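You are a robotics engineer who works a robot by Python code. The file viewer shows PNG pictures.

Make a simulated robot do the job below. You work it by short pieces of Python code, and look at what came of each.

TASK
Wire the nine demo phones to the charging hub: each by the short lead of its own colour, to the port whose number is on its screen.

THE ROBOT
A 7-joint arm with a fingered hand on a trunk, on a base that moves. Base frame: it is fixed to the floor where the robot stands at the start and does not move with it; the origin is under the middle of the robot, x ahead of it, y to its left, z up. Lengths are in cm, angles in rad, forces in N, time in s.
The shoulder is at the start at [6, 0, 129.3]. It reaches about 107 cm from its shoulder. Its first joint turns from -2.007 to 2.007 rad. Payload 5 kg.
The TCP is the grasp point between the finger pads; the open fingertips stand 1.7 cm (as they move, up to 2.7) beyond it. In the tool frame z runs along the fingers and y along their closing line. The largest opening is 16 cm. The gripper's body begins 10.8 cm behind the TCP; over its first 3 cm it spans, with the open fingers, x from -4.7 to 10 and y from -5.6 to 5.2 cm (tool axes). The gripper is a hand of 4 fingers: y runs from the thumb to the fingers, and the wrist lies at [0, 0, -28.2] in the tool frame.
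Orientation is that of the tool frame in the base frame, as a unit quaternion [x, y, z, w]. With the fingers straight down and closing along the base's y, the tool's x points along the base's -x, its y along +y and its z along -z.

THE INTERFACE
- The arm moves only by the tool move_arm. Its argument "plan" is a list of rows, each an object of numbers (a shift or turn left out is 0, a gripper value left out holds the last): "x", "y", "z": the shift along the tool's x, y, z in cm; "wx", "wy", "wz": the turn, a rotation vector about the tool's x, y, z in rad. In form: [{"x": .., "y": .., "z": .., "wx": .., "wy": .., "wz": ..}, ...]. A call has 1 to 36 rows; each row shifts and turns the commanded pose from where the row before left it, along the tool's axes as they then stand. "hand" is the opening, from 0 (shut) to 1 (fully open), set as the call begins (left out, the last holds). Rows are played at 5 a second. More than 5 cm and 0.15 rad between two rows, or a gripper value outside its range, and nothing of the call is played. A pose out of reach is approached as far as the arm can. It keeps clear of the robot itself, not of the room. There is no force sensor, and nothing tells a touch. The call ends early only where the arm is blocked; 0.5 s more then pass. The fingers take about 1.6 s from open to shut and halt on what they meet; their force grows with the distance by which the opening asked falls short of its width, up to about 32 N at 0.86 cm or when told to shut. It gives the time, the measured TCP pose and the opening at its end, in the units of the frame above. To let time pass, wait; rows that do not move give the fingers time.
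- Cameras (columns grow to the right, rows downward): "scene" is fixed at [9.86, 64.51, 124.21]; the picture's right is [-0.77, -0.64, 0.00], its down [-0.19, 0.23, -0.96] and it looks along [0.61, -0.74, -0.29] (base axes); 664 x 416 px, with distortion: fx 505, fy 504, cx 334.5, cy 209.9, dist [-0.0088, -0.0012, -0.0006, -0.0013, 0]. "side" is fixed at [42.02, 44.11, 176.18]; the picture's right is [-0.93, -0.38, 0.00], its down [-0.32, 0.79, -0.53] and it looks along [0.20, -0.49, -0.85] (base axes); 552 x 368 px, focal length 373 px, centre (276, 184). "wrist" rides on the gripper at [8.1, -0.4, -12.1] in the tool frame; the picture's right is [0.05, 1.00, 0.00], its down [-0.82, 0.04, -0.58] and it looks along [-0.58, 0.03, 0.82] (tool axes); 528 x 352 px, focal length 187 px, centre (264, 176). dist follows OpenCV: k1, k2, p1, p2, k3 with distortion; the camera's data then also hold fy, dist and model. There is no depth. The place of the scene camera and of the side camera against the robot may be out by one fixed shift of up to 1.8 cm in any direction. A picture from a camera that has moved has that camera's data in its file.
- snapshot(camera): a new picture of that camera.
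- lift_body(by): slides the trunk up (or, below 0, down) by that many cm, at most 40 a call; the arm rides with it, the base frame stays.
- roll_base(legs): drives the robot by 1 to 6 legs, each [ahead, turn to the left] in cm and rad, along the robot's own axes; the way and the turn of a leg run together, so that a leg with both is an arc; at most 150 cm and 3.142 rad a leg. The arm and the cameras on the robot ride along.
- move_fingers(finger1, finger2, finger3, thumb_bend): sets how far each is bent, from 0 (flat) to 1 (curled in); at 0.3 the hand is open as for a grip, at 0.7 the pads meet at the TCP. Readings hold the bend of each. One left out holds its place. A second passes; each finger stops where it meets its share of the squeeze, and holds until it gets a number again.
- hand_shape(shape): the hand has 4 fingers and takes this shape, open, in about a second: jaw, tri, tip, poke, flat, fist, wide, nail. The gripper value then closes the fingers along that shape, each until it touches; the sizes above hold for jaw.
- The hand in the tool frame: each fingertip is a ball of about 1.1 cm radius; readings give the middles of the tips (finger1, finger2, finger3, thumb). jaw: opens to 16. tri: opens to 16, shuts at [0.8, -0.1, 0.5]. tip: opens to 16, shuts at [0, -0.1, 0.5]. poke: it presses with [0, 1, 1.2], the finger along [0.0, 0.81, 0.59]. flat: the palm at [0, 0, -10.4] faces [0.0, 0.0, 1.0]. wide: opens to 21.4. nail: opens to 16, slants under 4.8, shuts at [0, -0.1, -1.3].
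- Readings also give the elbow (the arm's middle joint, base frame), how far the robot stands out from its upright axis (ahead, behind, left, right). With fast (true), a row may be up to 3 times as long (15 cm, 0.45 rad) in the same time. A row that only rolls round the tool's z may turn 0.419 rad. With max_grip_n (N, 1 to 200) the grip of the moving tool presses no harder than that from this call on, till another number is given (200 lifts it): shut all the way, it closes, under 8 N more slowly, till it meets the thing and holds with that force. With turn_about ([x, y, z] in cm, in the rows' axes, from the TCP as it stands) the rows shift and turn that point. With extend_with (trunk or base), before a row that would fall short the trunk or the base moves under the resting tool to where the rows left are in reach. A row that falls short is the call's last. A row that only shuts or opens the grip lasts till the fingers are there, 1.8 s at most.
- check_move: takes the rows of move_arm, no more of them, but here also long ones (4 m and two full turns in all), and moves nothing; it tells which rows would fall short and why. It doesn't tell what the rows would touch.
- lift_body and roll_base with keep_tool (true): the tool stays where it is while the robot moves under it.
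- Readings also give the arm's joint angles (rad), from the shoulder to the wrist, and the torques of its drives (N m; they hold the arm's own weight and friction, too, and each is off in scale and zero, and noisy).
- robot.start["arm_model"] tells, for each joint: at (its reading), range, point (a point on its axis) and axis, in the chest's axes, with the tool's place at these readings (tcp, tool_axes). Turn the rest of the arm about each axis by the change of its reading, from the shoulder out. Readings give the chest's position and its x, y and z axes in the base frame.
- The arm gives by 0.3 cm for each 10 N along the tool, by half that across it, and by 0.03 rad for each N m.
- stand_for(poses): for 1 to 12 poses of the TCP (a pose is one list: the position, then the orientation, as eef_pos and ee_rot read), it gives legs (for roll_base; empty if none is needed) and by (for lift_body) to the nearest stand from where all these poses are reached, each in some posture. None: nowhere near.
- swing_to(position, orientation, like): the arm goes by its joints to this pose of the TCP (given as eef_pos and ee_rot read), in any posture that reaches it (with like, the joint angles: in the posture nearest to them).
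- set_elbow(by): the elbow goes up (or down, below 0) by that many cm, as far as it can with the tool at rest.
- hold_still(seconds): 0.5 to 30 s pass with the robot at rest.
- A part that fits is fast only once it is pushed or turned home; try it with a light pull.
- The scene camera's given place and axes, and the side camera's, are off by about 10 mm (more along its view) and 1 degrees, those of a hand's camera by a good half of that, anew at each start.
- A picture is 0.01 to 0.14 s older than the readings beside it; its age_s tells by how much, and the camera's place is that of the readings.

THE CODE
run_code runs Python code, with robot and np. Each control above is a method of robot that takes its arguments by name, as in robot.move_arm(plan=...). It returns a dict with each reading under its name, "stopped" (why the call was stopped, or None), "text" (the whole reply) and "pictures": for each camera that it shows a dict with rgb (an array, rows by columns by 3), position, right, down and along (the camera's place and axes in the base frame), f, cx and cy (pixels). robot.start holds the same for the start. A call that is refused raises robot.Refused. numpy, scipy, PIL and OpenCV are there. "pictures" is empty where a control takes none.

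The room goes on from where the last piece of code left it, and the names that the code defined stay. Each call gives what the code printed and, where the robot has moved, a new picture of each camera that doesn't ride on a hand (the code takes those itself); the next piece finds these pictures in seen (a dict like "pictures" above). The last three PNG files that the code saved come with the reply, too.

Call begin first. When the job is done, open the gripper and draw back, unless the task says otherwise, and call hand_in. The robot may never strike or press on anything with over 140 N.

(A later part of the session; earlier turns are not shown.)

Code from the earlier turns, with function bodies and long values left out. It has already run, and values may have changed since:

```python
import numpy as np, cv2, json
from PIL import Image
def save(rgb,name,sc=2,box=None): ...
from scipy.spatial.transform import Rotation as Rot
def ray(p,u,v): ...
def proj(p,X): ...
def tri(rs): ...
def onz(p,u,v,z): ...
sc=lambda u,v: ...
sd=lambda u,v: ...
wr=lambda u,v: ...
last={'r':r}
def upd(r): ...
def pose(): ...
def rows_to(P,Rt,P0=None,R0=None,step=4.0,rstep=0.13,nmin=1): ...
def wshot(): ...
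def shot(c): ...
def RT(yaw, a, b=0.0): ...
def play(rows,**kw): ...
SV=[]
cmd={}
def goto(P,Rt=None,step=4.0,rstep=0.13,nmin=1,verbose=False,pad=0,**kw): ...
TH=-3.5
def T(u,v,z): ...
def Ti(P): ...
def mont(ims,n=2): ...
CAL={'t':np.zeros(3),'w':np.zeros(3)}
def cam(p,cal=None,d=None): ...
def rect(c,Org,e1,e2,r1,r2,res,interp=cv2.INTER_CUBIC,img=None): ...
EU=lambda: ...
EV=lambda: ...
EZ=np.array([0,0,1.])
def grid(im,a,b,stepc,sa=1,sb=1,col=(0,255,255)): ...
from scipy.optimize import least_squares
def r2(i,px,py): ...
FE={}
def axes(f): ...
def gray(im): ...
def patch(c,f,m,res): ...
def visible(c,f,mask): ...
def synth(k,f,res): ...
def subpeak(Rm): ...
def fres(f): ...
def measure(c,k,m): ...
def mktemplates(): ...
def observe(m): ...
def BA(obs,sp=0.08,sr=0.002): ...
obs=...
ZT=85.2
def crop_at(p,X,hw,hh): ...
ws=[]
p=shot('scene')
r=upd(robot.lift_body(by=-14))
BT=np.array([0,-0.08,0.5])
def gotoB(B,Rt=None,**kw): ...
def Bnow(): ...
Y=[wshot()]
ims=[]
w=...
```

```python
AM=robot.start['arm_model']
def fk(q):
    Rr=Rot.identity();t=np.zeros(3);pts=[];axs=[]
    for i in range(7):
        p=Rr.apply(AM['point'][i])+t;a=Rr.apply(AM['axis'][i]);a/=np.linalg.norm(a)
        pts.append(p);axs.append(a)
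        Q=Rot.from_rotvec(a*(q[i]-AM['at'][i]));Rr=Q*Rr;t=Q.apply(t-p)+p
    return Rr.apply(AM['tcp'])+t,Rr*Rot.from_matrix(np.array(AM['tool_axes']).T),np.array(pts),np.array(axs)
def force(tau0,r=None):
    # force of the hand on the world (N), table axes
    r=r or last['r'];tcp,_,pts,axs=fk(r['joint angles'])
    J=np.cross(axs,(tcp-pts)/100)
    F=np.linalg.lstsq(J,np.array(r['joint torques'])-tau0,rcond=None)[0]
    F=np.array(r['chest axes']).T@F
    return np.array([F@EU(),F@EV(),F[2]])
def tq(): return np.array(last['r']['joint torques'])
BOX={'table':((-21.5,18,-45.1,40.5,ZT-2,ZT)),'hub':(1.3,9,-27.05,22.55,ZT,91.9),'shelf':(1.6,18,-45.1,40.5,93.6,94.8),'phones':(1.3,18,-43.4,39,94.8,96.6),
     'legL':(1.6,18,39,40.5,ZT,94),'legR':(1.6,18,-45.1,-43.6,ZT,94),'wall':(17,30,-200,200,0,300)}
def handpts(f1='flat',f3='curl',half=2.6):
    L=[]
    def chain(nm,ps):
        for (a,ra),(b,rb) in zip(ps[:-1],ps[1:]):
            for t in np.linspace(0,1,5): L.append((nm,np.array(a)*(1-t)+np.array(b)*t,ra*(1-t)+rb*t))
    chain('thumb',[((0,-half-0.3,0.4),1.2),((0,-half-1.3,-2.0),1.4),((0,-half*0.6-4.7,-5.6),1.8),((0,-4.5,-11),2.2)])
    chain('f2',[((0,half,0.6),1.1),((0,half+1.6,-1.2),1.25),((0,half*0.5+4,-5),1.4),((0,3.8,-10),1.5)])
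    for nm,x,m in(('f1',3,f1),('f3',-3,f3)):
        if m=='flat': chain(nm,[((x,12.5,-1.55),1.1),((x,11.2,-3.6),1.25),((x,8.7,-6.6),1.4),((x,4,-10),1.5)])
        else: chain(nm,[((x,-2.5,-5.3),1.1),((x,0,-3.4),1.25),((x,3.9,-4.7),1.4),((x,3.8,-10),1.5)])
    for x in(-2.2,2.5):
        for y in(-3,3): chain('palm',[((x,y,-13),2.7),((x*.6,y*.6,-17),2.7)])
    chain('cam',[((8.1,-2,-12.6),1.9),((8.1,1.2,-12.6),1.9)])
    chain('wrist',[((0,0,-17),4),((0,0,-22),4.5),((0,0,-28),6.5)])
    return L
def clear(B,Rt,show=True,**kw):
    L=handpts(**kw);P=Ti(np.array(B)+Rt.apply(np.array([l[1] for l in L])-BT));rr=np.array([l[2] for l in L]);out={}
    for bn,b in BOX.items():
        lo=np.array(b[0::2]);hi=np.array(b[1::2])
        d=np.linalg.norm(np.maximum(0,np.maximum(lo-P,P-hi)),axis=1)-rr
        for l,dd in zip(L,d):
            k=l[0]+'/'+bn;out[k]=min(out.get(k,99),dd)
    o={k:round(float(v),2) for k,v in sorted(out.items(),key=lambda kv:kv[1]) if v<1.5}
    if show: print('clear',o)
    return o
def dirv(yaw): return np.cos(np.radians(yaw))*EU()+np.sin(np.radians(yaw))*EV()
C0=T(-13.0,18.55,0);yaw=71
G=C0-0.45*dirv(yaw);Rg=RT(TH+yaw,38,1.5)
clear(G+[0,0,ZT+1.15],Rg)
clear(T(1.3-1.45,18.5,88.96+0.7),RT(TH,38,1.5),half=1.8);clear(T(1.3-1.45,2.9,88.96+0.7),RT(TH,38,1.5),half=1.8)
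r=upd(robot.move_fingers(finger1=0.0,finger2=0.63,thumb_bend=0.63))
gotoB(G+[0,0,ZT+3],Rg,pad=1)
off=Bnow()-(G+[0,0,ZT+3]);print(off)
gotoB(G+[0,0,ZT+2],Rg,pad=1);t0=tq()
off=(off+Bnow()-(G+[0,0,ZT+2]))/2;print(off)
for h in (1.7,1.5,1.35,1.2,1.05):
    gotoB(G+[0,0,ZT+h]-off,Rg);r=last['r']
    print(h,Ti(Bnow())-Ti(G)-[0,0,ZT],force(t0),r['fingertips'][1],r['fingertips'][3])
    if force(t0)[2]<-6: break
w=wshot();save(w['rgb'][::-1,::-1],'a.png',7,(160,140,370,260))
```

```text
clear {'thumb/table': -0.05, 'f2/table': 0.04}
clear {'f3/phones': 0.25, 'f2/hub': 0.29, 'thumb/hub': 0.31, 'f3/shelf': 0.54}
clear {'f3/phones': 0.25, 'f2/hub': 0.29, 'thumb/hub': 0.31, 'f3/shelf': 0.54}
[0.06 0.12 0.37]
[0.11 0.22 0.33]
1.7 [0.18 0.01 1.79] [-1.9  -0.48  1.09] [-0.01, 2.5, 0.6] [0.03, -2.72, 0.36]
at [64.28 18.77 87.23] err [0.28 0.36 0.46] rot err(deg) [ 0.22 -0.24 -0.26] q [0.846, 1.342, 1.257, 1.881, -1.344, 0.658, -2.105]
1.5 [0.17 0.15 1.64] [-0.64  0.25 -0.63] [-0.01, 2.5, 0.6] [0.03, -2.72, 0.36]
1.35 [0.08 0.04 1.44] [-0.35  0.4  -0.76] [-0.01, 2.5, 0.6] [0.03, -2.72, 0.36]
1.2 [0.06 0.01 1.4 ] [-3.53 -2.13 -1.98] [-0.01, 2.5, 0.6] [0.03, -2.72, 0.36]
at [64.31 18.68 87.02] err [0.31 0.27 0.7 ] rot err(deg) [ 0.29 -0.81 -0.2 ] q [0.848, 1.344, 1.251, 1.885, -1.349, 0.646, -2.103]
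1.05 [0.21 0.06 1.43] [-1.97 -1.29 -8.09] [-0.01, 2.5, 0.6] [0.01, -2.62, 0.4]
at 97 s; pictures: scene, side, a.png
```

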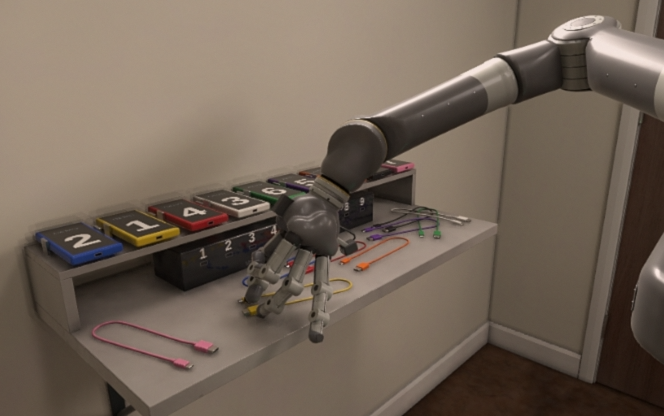

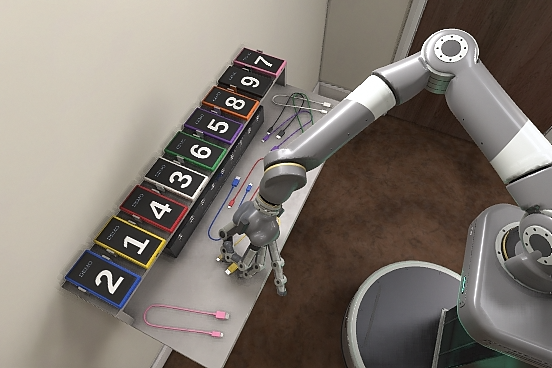

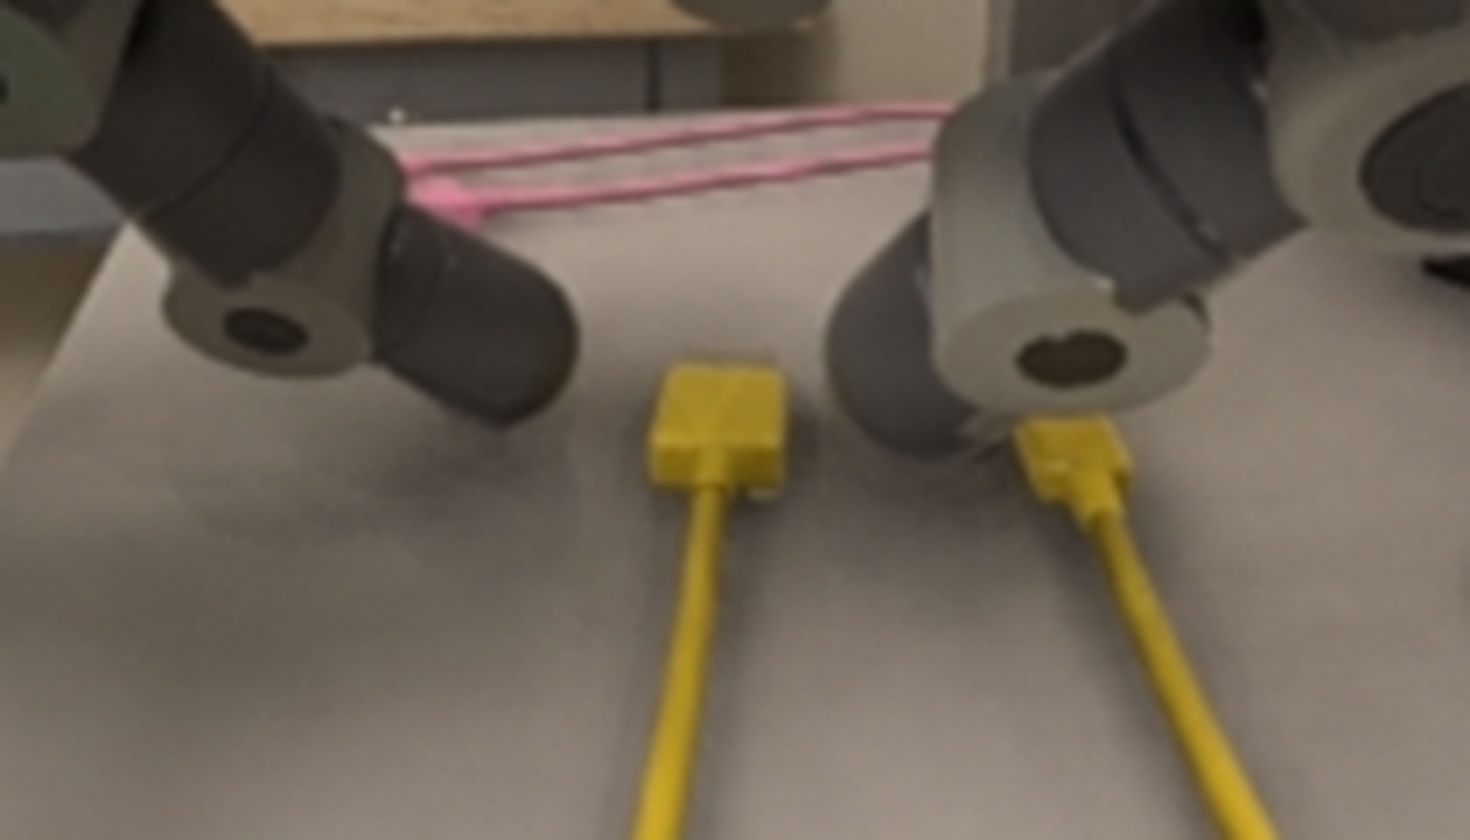

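```python
def ov(w,polys=(),circles=(),box=(160,140,370,260),sc=7,flip=True,gain=1.0):
    im=w['rgb'][box[1]:box[3],box[0]:box[2]]
    if gain!=1: im=np.clip(255*(im/255.)**(1/gain),0,255).astype(np.uint8)
    im=np.array(Image.fromarray(im).resize((im.shape[1]*sc,im.shape[0]*sc),Image.LANCZOS))
    f=lambda uv:np.int32(np.round(((np.array(uv)-box[:2])*sc-0.5)*8))
    for pl,col in polys: cv2.polylines(im,[f(pl)],False,col,1,cv2.LINE_AA,3)
    for uv,rr,col in circles: cv2.circle(im,tuple(int(t) for t in f(uv)),int(rr*sc*8),col,1,cv2.LINE_AA,3)
    return np.ascontiguousarray(im[::-1,::-1]) if flip else im
def tipcirc(w):
    c=cam(w,d=np.zeros(6));out=[]
    for t in w['tips'][[1,3]]:
        X=w['tcp']+w['R'].apply(t);out.append((proj(c,X),187.4*1.1/((X-c['position'])@c['along']),(0,255,255)))
    return out
w0=w
gotoB(G+[0,0,ZT+1.25]-off,Rg)
print(force(t0))
for b in (0.68,0.75):
    r=upd(robot.move_fingers(finger2=b,thumb_bend=b));print(r['fingertips'],r['bend'],force(t0),Ti(Bnow())-Ti(G)-[0,0,ZT])
w=wshot()
Image.fromarray(np.vstack([ov(x,circles=tipcirc(x)) for x in (w0,w)])).save('a.png')
```

```text
[-2.9  -1.94 -4.69]
[[2.97, 12.56, -1.7], [-0.06, 1.31, 0.61], [-3.08, -2.52, -5.31], [0.03, -1.28, 0.44]] [0.0, 0.69, 1.0, 0.7] [-2.57  0.89 -4.91] [ 0.18 -0.04  1.44]
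[[2.97, 12.56, -1.7], [0.0, 1.48, 0.49], [-3.08, -2.52, -5.31], [-0.03, -0.77, 0.31]] [0.0, 0.68, 1.0, 0.37] [-3.43  1.28 -4.9 ] [ 0.2  -0.05  1.46]
at 100 s; pictures: scene, side, a.png
```

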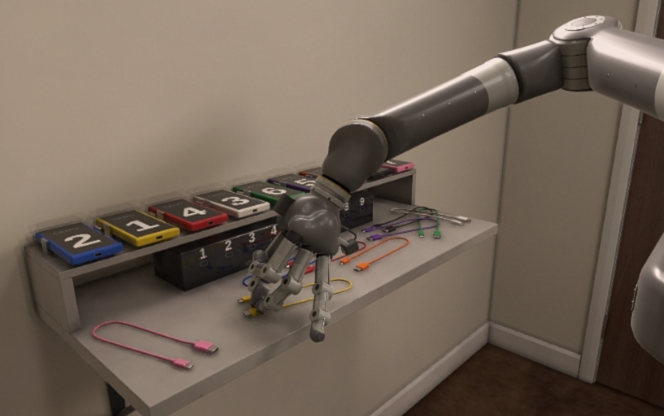

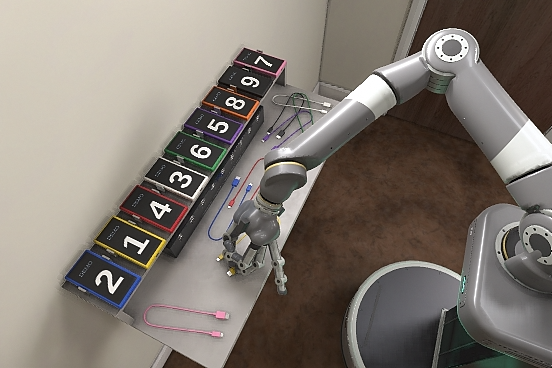

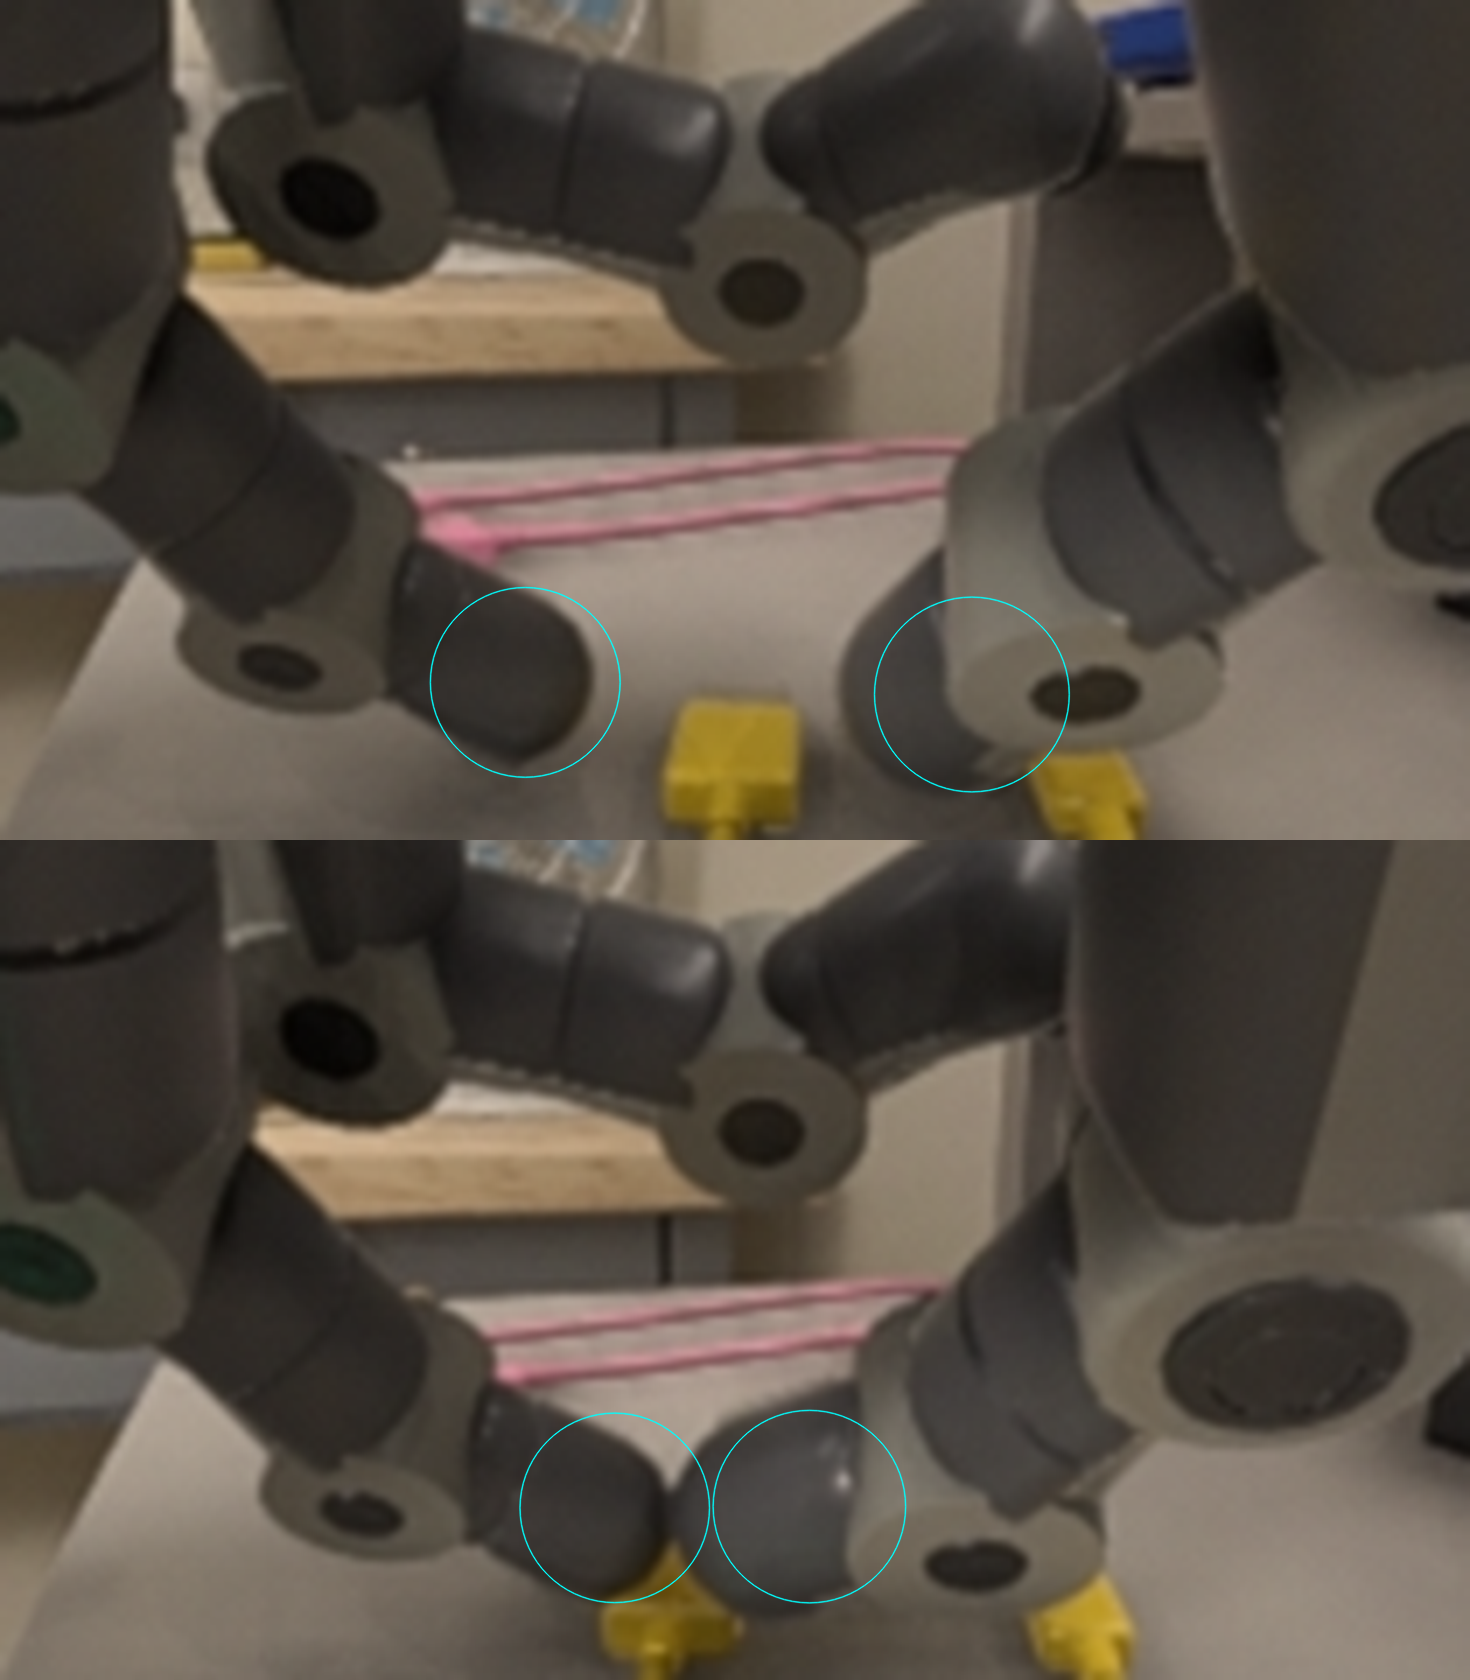

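```python
r=upd(robot.move_fingers(finger2=0.63,thumb_bend=0.63));print(r['fingertips'])
gotoB(G+[0,0,ZT+7]-off,RT(TH+yaw,15))
r=upd(robot.hand_shape(shape='nail'))
def settle(hand=None,n=5,**kw):
    prev=None
    for i in range(n):
        k=dict(kw)
        if hand is not None: k['hand']=hand
        r=upd(robot.move_arm(plan=[{}]*3,**k));t=np.array(r['fingertips'])
        if prev is not None and np.abs(t-prev).max()<0.13: break
        prev=t
    return r
r=upd(robot.hold_still(seconds=2));print(r['fingertips'])
r=settle(0.18);print(r['fingertips'],r['gripper_width'])
BT=np.array([0,-0.05,-1.3])
gotoB(G+[0,0,ZT+5]-off,RT(TH+yaw,10),pad=1)
w=wshot()
im,a,b=rect(cam(w),T(0,0,ZT+0.8),-EV(),-EU(),(-23,-13),(7,17),0.015)
Image.fromarray(grid(im,a,b,1,-1,-1,(0,160,160))).save('b.png')
Image.fromarray(ov(w,circles=tipcirc(w),box=(160,110,370,230))).save('a.png')
```

```text
[[2.97, 12.56, -1.7], [0.02, 2.46, 0.44], [-3.08, -2.52, -5.31], [0.0, -2.45, 0.16]]
[[3.0, 12.57, -1.5], [0.09, 9.03, 0.56], [-2.99, 12.5, -1.49], [-0.05, -9.26, 0.43]]
[[3.04, 12.34, -1.33], [0.04, 2.51, -1.11], [-2.97, 12.23, -1.34], [-0.01, -2.74, -1.48]] 2.85
at 110 s; pictures: scene, side, b.png, a.png
```

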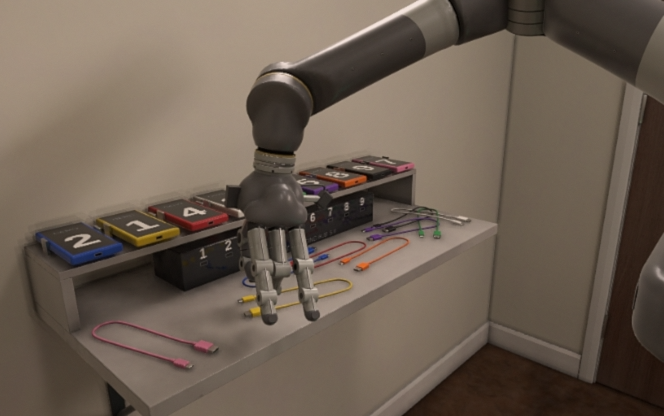

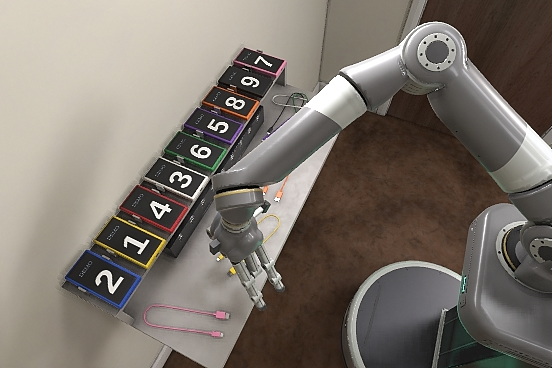

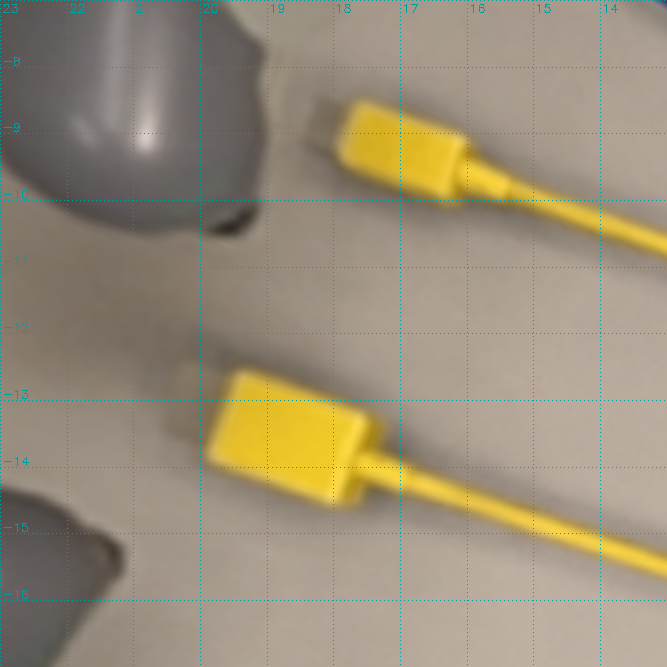

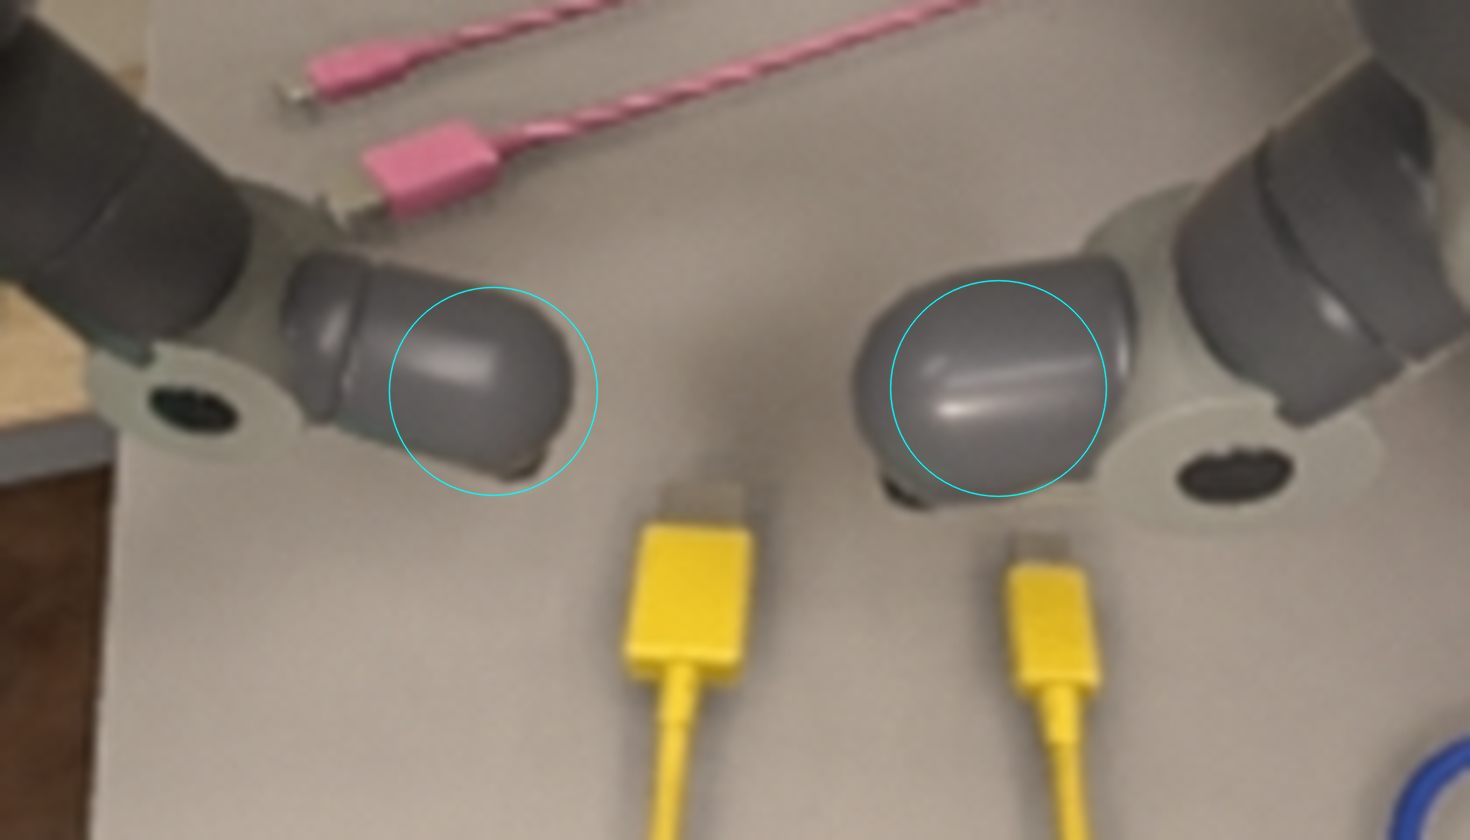

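```python
wref=w;Xref=w['tcp']+w['R'].apply([0,0,-0.4]);uvref=proj(cam(w,d=np.zeros(6)),Xref)+[3.0,0.8]
def BA(obs,sp=0.1,sr=0.0018):
    keys=sorted({o[1] for o in obs});ki={k:j for j,k in enumerate(keys)};n=len(SV)
    I=np.array([o[0] for o in obs]);K=np.array([ki[o[1]] for o in obs]);UV=np.array([o[2] for o in obs])
    base=[cam(p,dict(t=np.zeros(3),w=np.zeros(3)),np.zeros(6)) for p in SV]
    M0=np.array([np.stack([c['right'],c['down'],c['along']],1) for c in base]);P0=np.array([c['position'] for c in base])
    X0=np.array([FE[k]['X'] for k in keys])
    def fun(x):
        d=x[6:6+6*n].reshape(n,6);X=x[6+6*n:].reshape(-1,3)
        P=P0+M0@x[:3]+d[:,:3];M=Rot.from_rotvec(d[:,3:]).as_matrix()@M0@Rot.from_rotvec(x[3:6]).as_matrix()
        Y=np.einsum('nji,nj->ni',M[I],X[K]-P[I])
        e=(np.array([264,176])+187.4*Y[:,:2]/Y[:,2:]-UV)/0.12
        et=(proj(cam(wref,dict(t=x[:3],w=x[3:6]),np.zeros(6)),Xref)-uvref)/0.4
        return np.concatenate([e.ravel(),et,(d[:,:3]/sp).ravel(),(d[:,3:]/sr).ravel(),x[:3]/0.6,x[3:6]/0.012,((X-X0)/3).ravel()])
    x0=np.concatenate([CAL['t'],CAL['w'],np.zeros(6*n),X0.ravel()])
    so=least_squares(fun,x0,loss='soft_l1',f_scale=2.0,x_scale='jac')
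    x=so.x;CAL['t'],CAL['w']=x[:3],x[3:6];d=x[6:6+6*n].reshape(n,6)
    for p,dd in zip(SV,d): p['d']=dd
    for k,X in zip(keys,x[6+6*n:].reshape(-1,3)): FE[k]['X']=X
    f=fun(x);e=f[:2*len(obs)].reshape(-1,2)*0.12
    C=np.linalg.inv(so.jac.T@so.jac)
    print('rms px',np.sqrt((e**2).mean()),'tip',f[2*len(obs):2*len(obs)+2]*.4,'t',CAL['t'],'w deg',np.degrees(CAL['w']),'sd',np.sqrt(np.diag(C))[:3],np.degrees(np.sqrt(np.diag(C))[3:6]))
    print('pose corr sd',d[:,:3].std(0),np.degrees(d[:,3:].std(0)))
    return e,d
z_old=FE['HP5']['X'][2]
e,d=BA(obs)
for k in FE:
    if 'P' in k[:2]: print(k,Ti(FE[k]['X']))
print(FE['HP5']['X'][2]-z_old)
im,a,b=rect(cam(w),T(0,0,ZT+0.8),-EV(),-EU(),(-23,-13),(7,17),0.015)
Image.fromarray(grid(im,a,b,1,-1,-1,(0,160,160))).save('b.png')
```

```text
rms px 0.06129713234407273 tip [-0.15 -0.13] t [-0.58  0.51 -0.1 ] w deg [0.37 0.7  0.03] sd [0.04 0.05 0.08] [0.14 0.06 0.07]
pose corr sd [0.07 0.08 0.1 ] [0.05 0.05 0.07]
HP1 [ 1.26 18.29 88.98]
Pblue [ 1.33 35.12 95.71]
HP2 [ 1.27 13.12 88.97]
Pyellow [ 1.25 25.69 95.76]
HP3 [ 1.29  7.92 88.95]
Pred [ 1.28 16.3  95.75]
HP4 [ 1.29  2.72 88.94]
Pwhite [ 1.3   6.91 95.72]
HP5 [ 1.29 -2.47 88.95]
Pgreen [ 1.31 -2.48 95.72]
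HP6 [ 1.31 -7.66 88.93]
Ppurple [  1.34 -11.87  95.7 ]
HP7 [  1.32 -12.86  88.92]
Porange [  1.35 -21.26  95.69]
HP8 [  1.32 -18.04  88.91]
Pblack [  1.34 -30.65  95.66]
HP9 [  1.34 -23.25  88.89]
Ppink [  1.37 -40.03  95.65]
-0.02070264672957478
at 110 s; pictures: b.png
```

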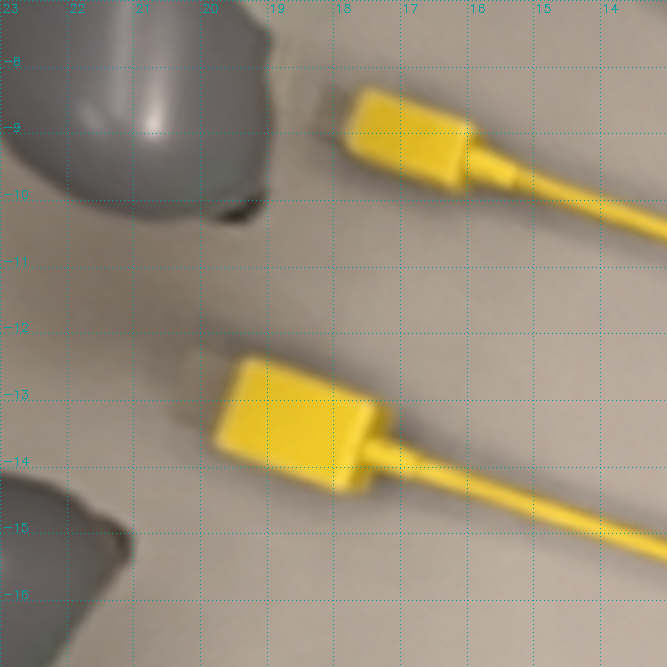

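```python
ZT=85.18
def descend(G,Rg,h0=2.6,hs=(1.9,1.6,1.45,1.3,1.15,1.0,0.85),flim=3.0,verbose=True):
    G=np.array([G[0],G[1],ZT]);offs=[]
    gotoB(G+[0,0,h0+1]-OFF['v'],Rg,step=2,pad=1);offs.append(Bnow()-(G+[0,0,h0+1])+OFF['v'])
    gotoB(G+[0,0,h0]-offs[0],Rg);offs.append(Bnow()-(G+[0,0,h0])+offs[0])
    gotoB(G+[0,0,h0-0.3]-np.mean(offs,0),Rg);offs.append(Bnow()-(G+[0,0,h0-0.3])+np.mean(offs,0));t0=tq()
    off=np.mean(offs,0);OFF['v']=off
    for h in hs:
        gotoB(G+[0,0,h]-off,Rg);r=last['r'];F=force(t0)
        if verbose: print(h,Ti(Bnow())-Ti(G),F,r['fingertips'][1],r['fingertips'][3])
        if F[2]<-flim: break
    return t0,h
OFF={'v':off}
_g=goto
def goto(P,Rt=None,step=4.0,rstep=0.13,nmin=1,verbose=False,pad=0,**kw):
    if Rt is None: Rt=cmd['R']
    P=np.array(P,float)
    rows=rows_to(P,Rt,cmd['P'],cmd['R'],step=step,rstep=rstep,nmin=nmin)+[{}]*pad
    r=play(rows,**kw)
    p,R=pose()
    e=p-P;er=(R*Rt.inv()).as_rotvec()
    if r.get('stopped'):
        cmd['P'],cmd['R']=p,R;OFF['v']=np.zeros(3)
    else:
        cmd['P'],cmd['R']=P,Rt
    if verbose or np.linalg.norm(e-OFF['v'])>0.9: print('at',Ti(p),'err',e,'rot err(deg)',np.degrees(er),'q',r['joint angles'])
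    if r.get('stopped'): raise RuntimeError('stopped: '+str(r['stopped']))
    return r
C0=T(-13.35,18.55,0);yaw=71
G=C0-0.7*dirv(yaw);Rg=RT(TH+yaw,40,0)
t0,h=descend(G,Rg)
w0=wshot()
r=settle(0.0,max_grip_n=5);print(r['fingertips'],r['gripper_width'],r['bend'],force(t0))
w=wshot()
BX=(160,110,370,230)
Image.fromarray(np.vstack([ov(x,circles=tipcirc(x),box=BX) for x in (w0,w)])).save('a.png')
```

```text
1.9 [0.   0.07 1.76] [ 1.94  0.99 -0.29] [0.04, 2.51, -1.11] [-0.01, -2.74, -1.48]
1.6 [-0.04  0.1   1.63] [ 3.35  2.04 -2.36] [0.04, 2.51, -1.11] [-0.01, -2.74, -1.48]
1.45 [-0.04  0.1   1.63] [ 1.09  0.43 -0.49] [0.04, 2.51, -1.11] [-0.01, -2.74, -1.48]
1.3 [ 0.16 -0.06  1.48] [ 1.81  0.21 -1.55] [0.04, 2.51, -1.11] [-0.01, -2.74, -1.48]
1.15 [0.14 0.02 1.22] [ 0.13  0.17 -2.04] [0.04, 2.51, -1.11] [-0.01, -2.74, -1.48]
1.0 [0.13 0.02 1.19] [ 2.69  1.78 -6.72] [0.04, 2.51, -1.11] [-0.01, -2.74, -1.48]
[[3.01, 10.12, 0.12], [-0.01, 1.18, -1.19], [-3.03, 10.71, -0.12], [0.04, -1.87, -1.39]] 0.84 [0.22, 0.74, 0.17, 0.57] [ 0.72  0.03 -2.64]
at 119 s; pictures: scene, side, a.png
```

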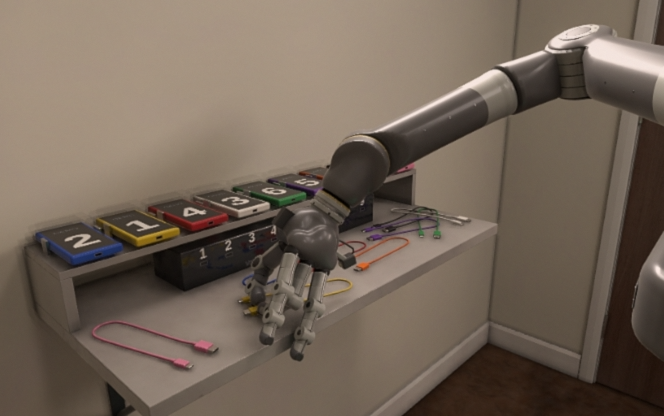

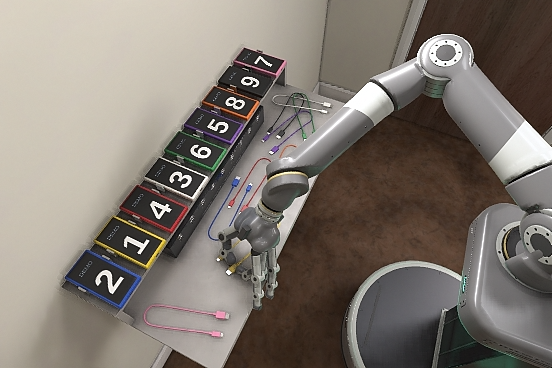

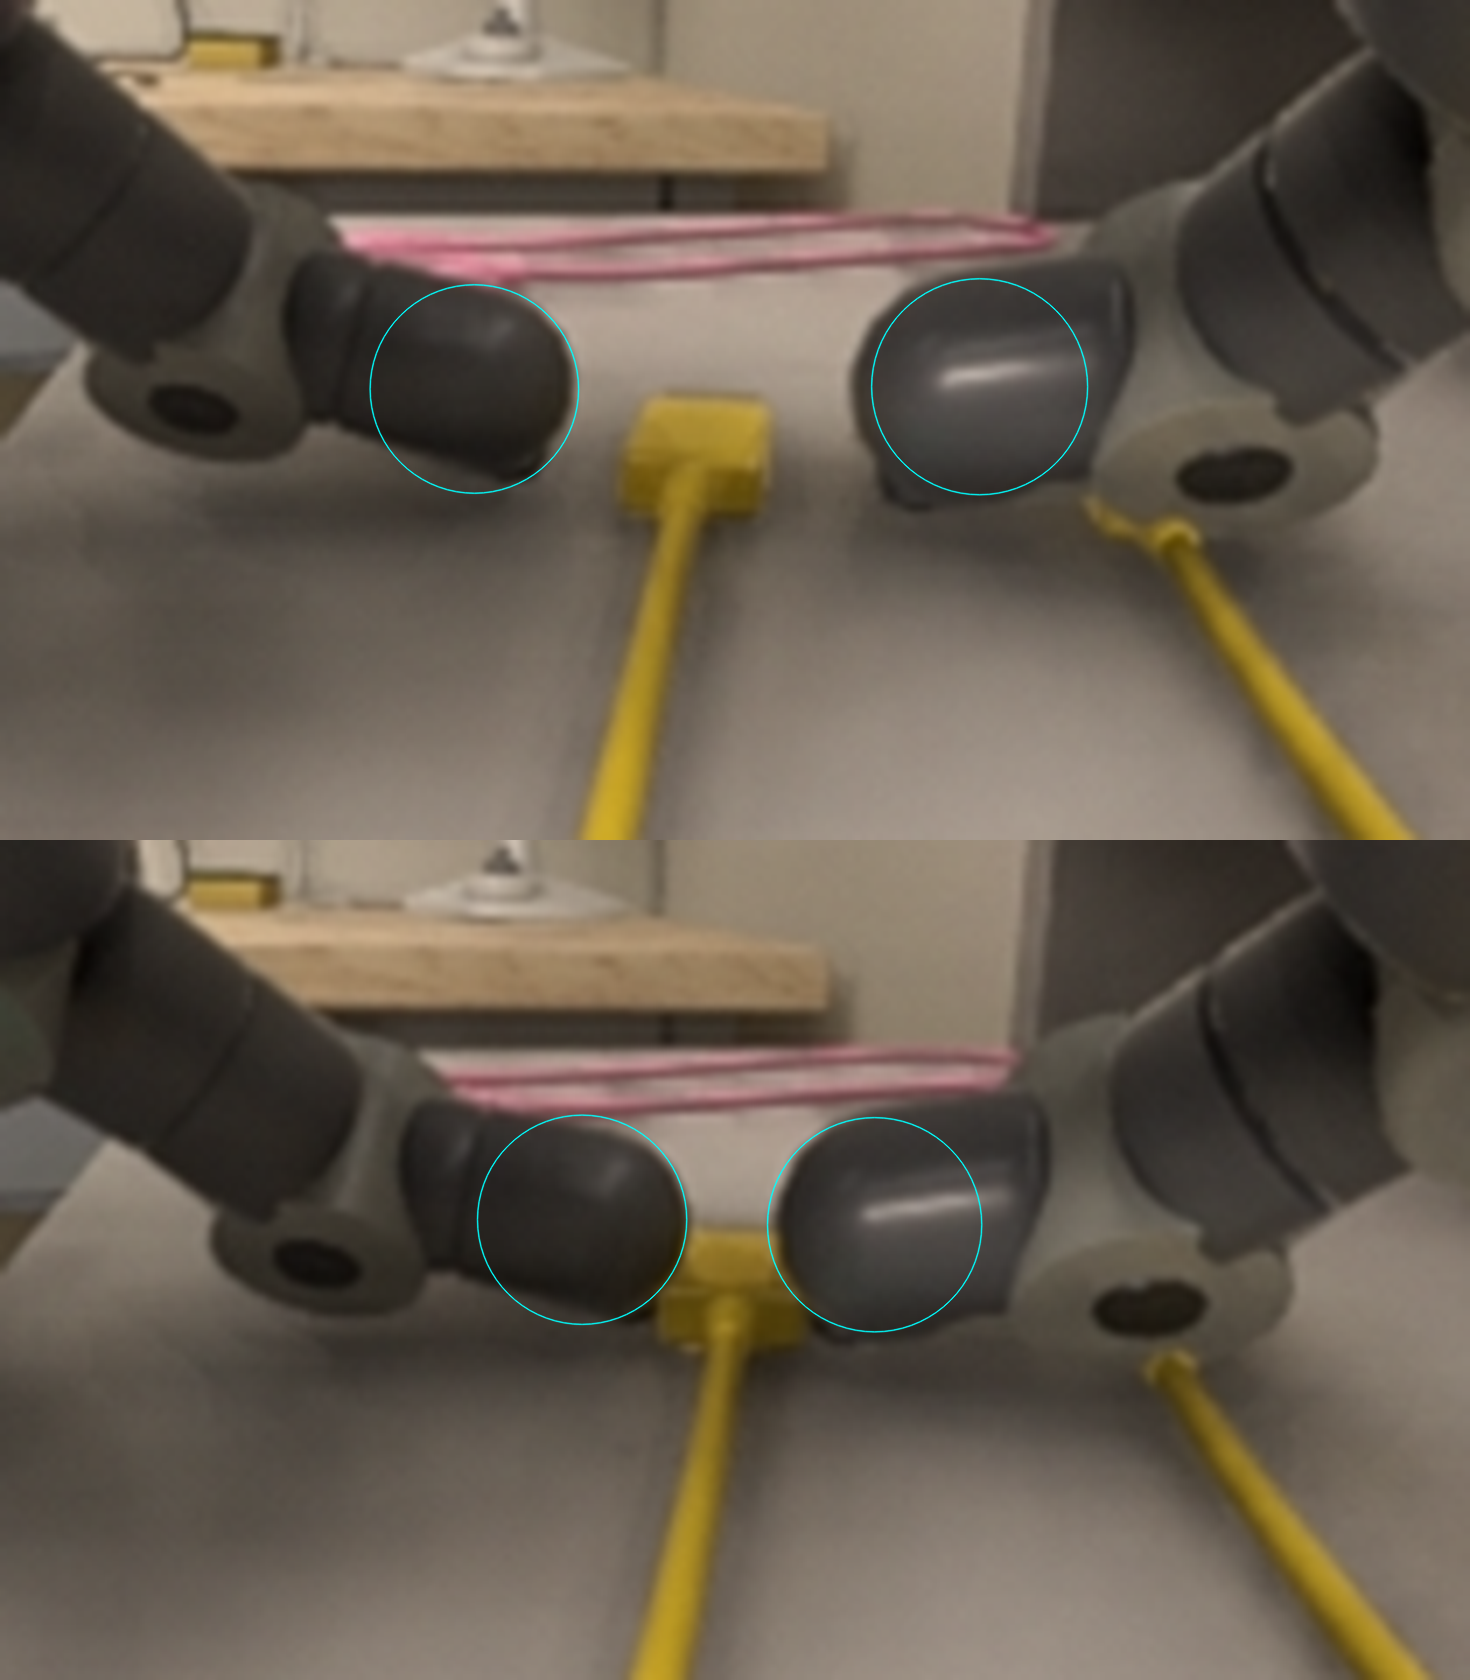

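```python
w0=w
def mv(du=0,dv=0,dz=0,**kw): return goto(cmd['P']+du*EU()+dv*EV()+dz*EZ,**kw)
mv(dz=2.4,step=0.8,pad=2);r=last['r'];print(r['fingertips'],r['gripper_width'])
w1=wshot()
r=settle(0.0,max_grip_n=15);print(r['fingertips'],r['gripper_width'],r['bend'])
w2=wshot()
BX=(200,130,330,220)
Image.fromarray(mont([ov(x,box=BX,sc=6) for x in (w0,w1,w2)]+[cv2.resize(crop_at(shot('scene'),Bnow(),52,36),(780,540),interpolation=cv2.INTER_CUBIC)])).save('a.png')
```

```text
[[3.03, 10.82, -0.36], [-0.01, 1.18, -1.19], [-3.01, 11.03, -0.42], [0.04, -1.87, -1.39]] 0.7
[[3.02, 9.43, 0.45], [-0.02, 1.18, -1.07], [-3.04, 9.57, 0.42], [-0.03, -1.91, -1.24]] 0.59 [0.27, 0.73, 0.27, 0.58]
at 123 s; pictures: scene, side, a.png
```

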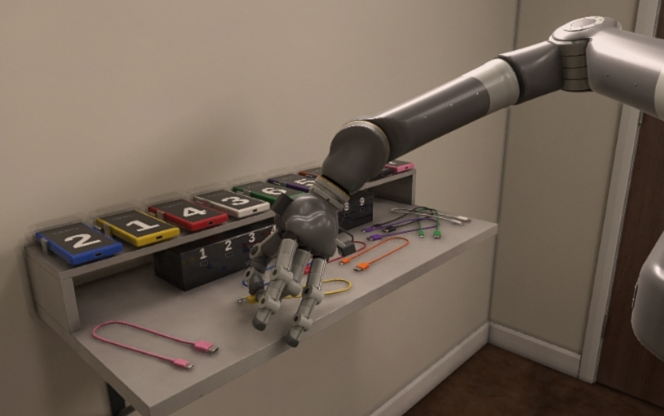

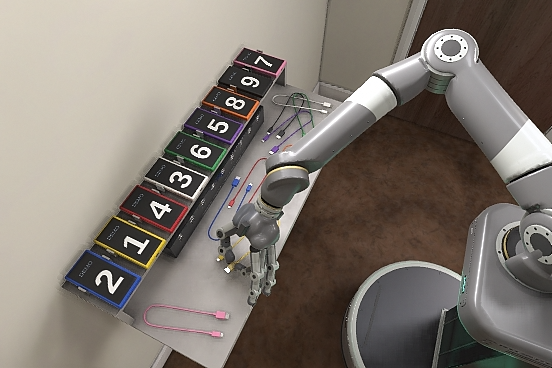

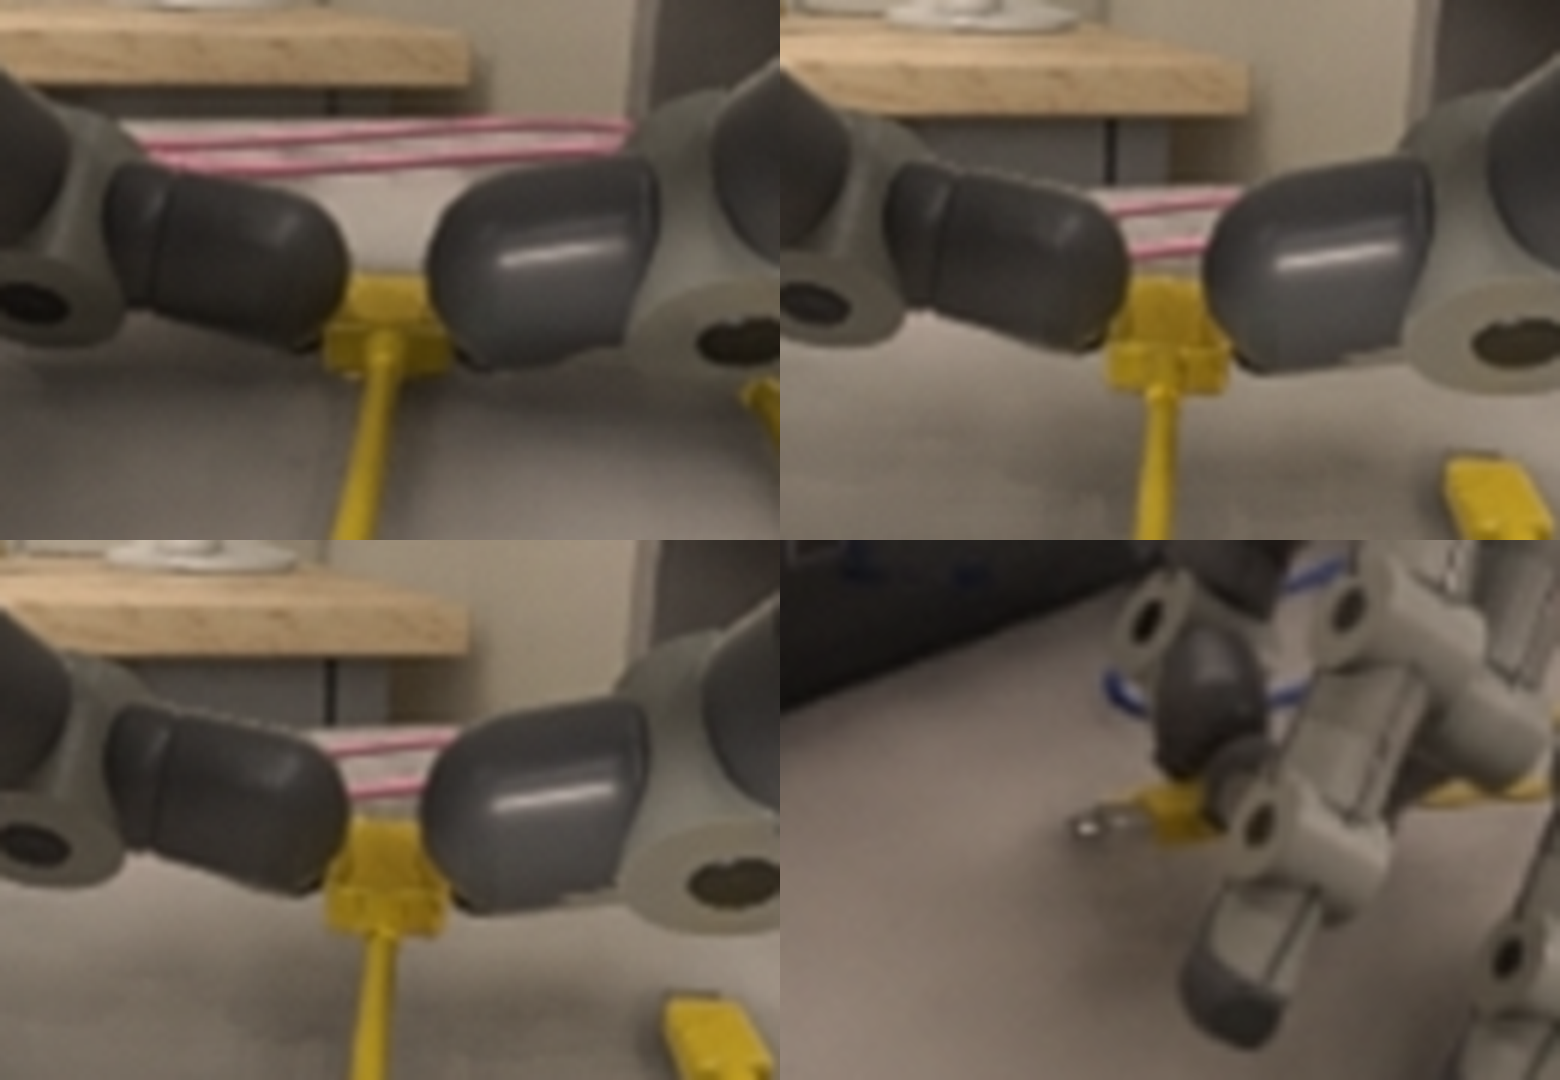

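```python
ws=[w2]
for i in range(4):
    r=upd(robot.move_fingers(finger3=1.0,finger1=0.0) if i==0 else robot.move_fingers(finger3=1.0));print(r['fingertips'],r['bend'])
    ws.append(wshot())
    if r['bend'][2]>0.985: break
BX=(170,120,360,240)
Image.fromarray(mont([ov(x,box=BX,sc=4) for x in ws])).save('a.png')
```

```text
[[2.99, 12.0, -1.14], [-0.02, 1.18, -1.07], [-3.0, 6.74, 1.18], [-0.03, -1.91, -1.24]] [0.06, 0.73, 0.41, 0.58]
[[3.05, 12.52, -1.57], [-0.02, 1.18, -1.07], [-3.03, 3.55, 1.18], [-0.03, -1.91, -1.24]] [0.01, 0.73, 0.56, 0.58]
[[3.05, 12.52, -1.57], [0.0, 0.89, -1.32], [-2.99, 0.99, 0.58], [-0.04, -1.56, -1.42]] [0.01, 0.75, 0.71, 0.57]
[[3.05, 12.52, -1.57], [0.0, 0.89, -1.32], [-3.04, -1.2, -0.57], [-0.04, -1.56, -1.42]] [0.01, 0.75, 0.8, 0.57]
at 128 s; pictures: scene, side, a.png
```

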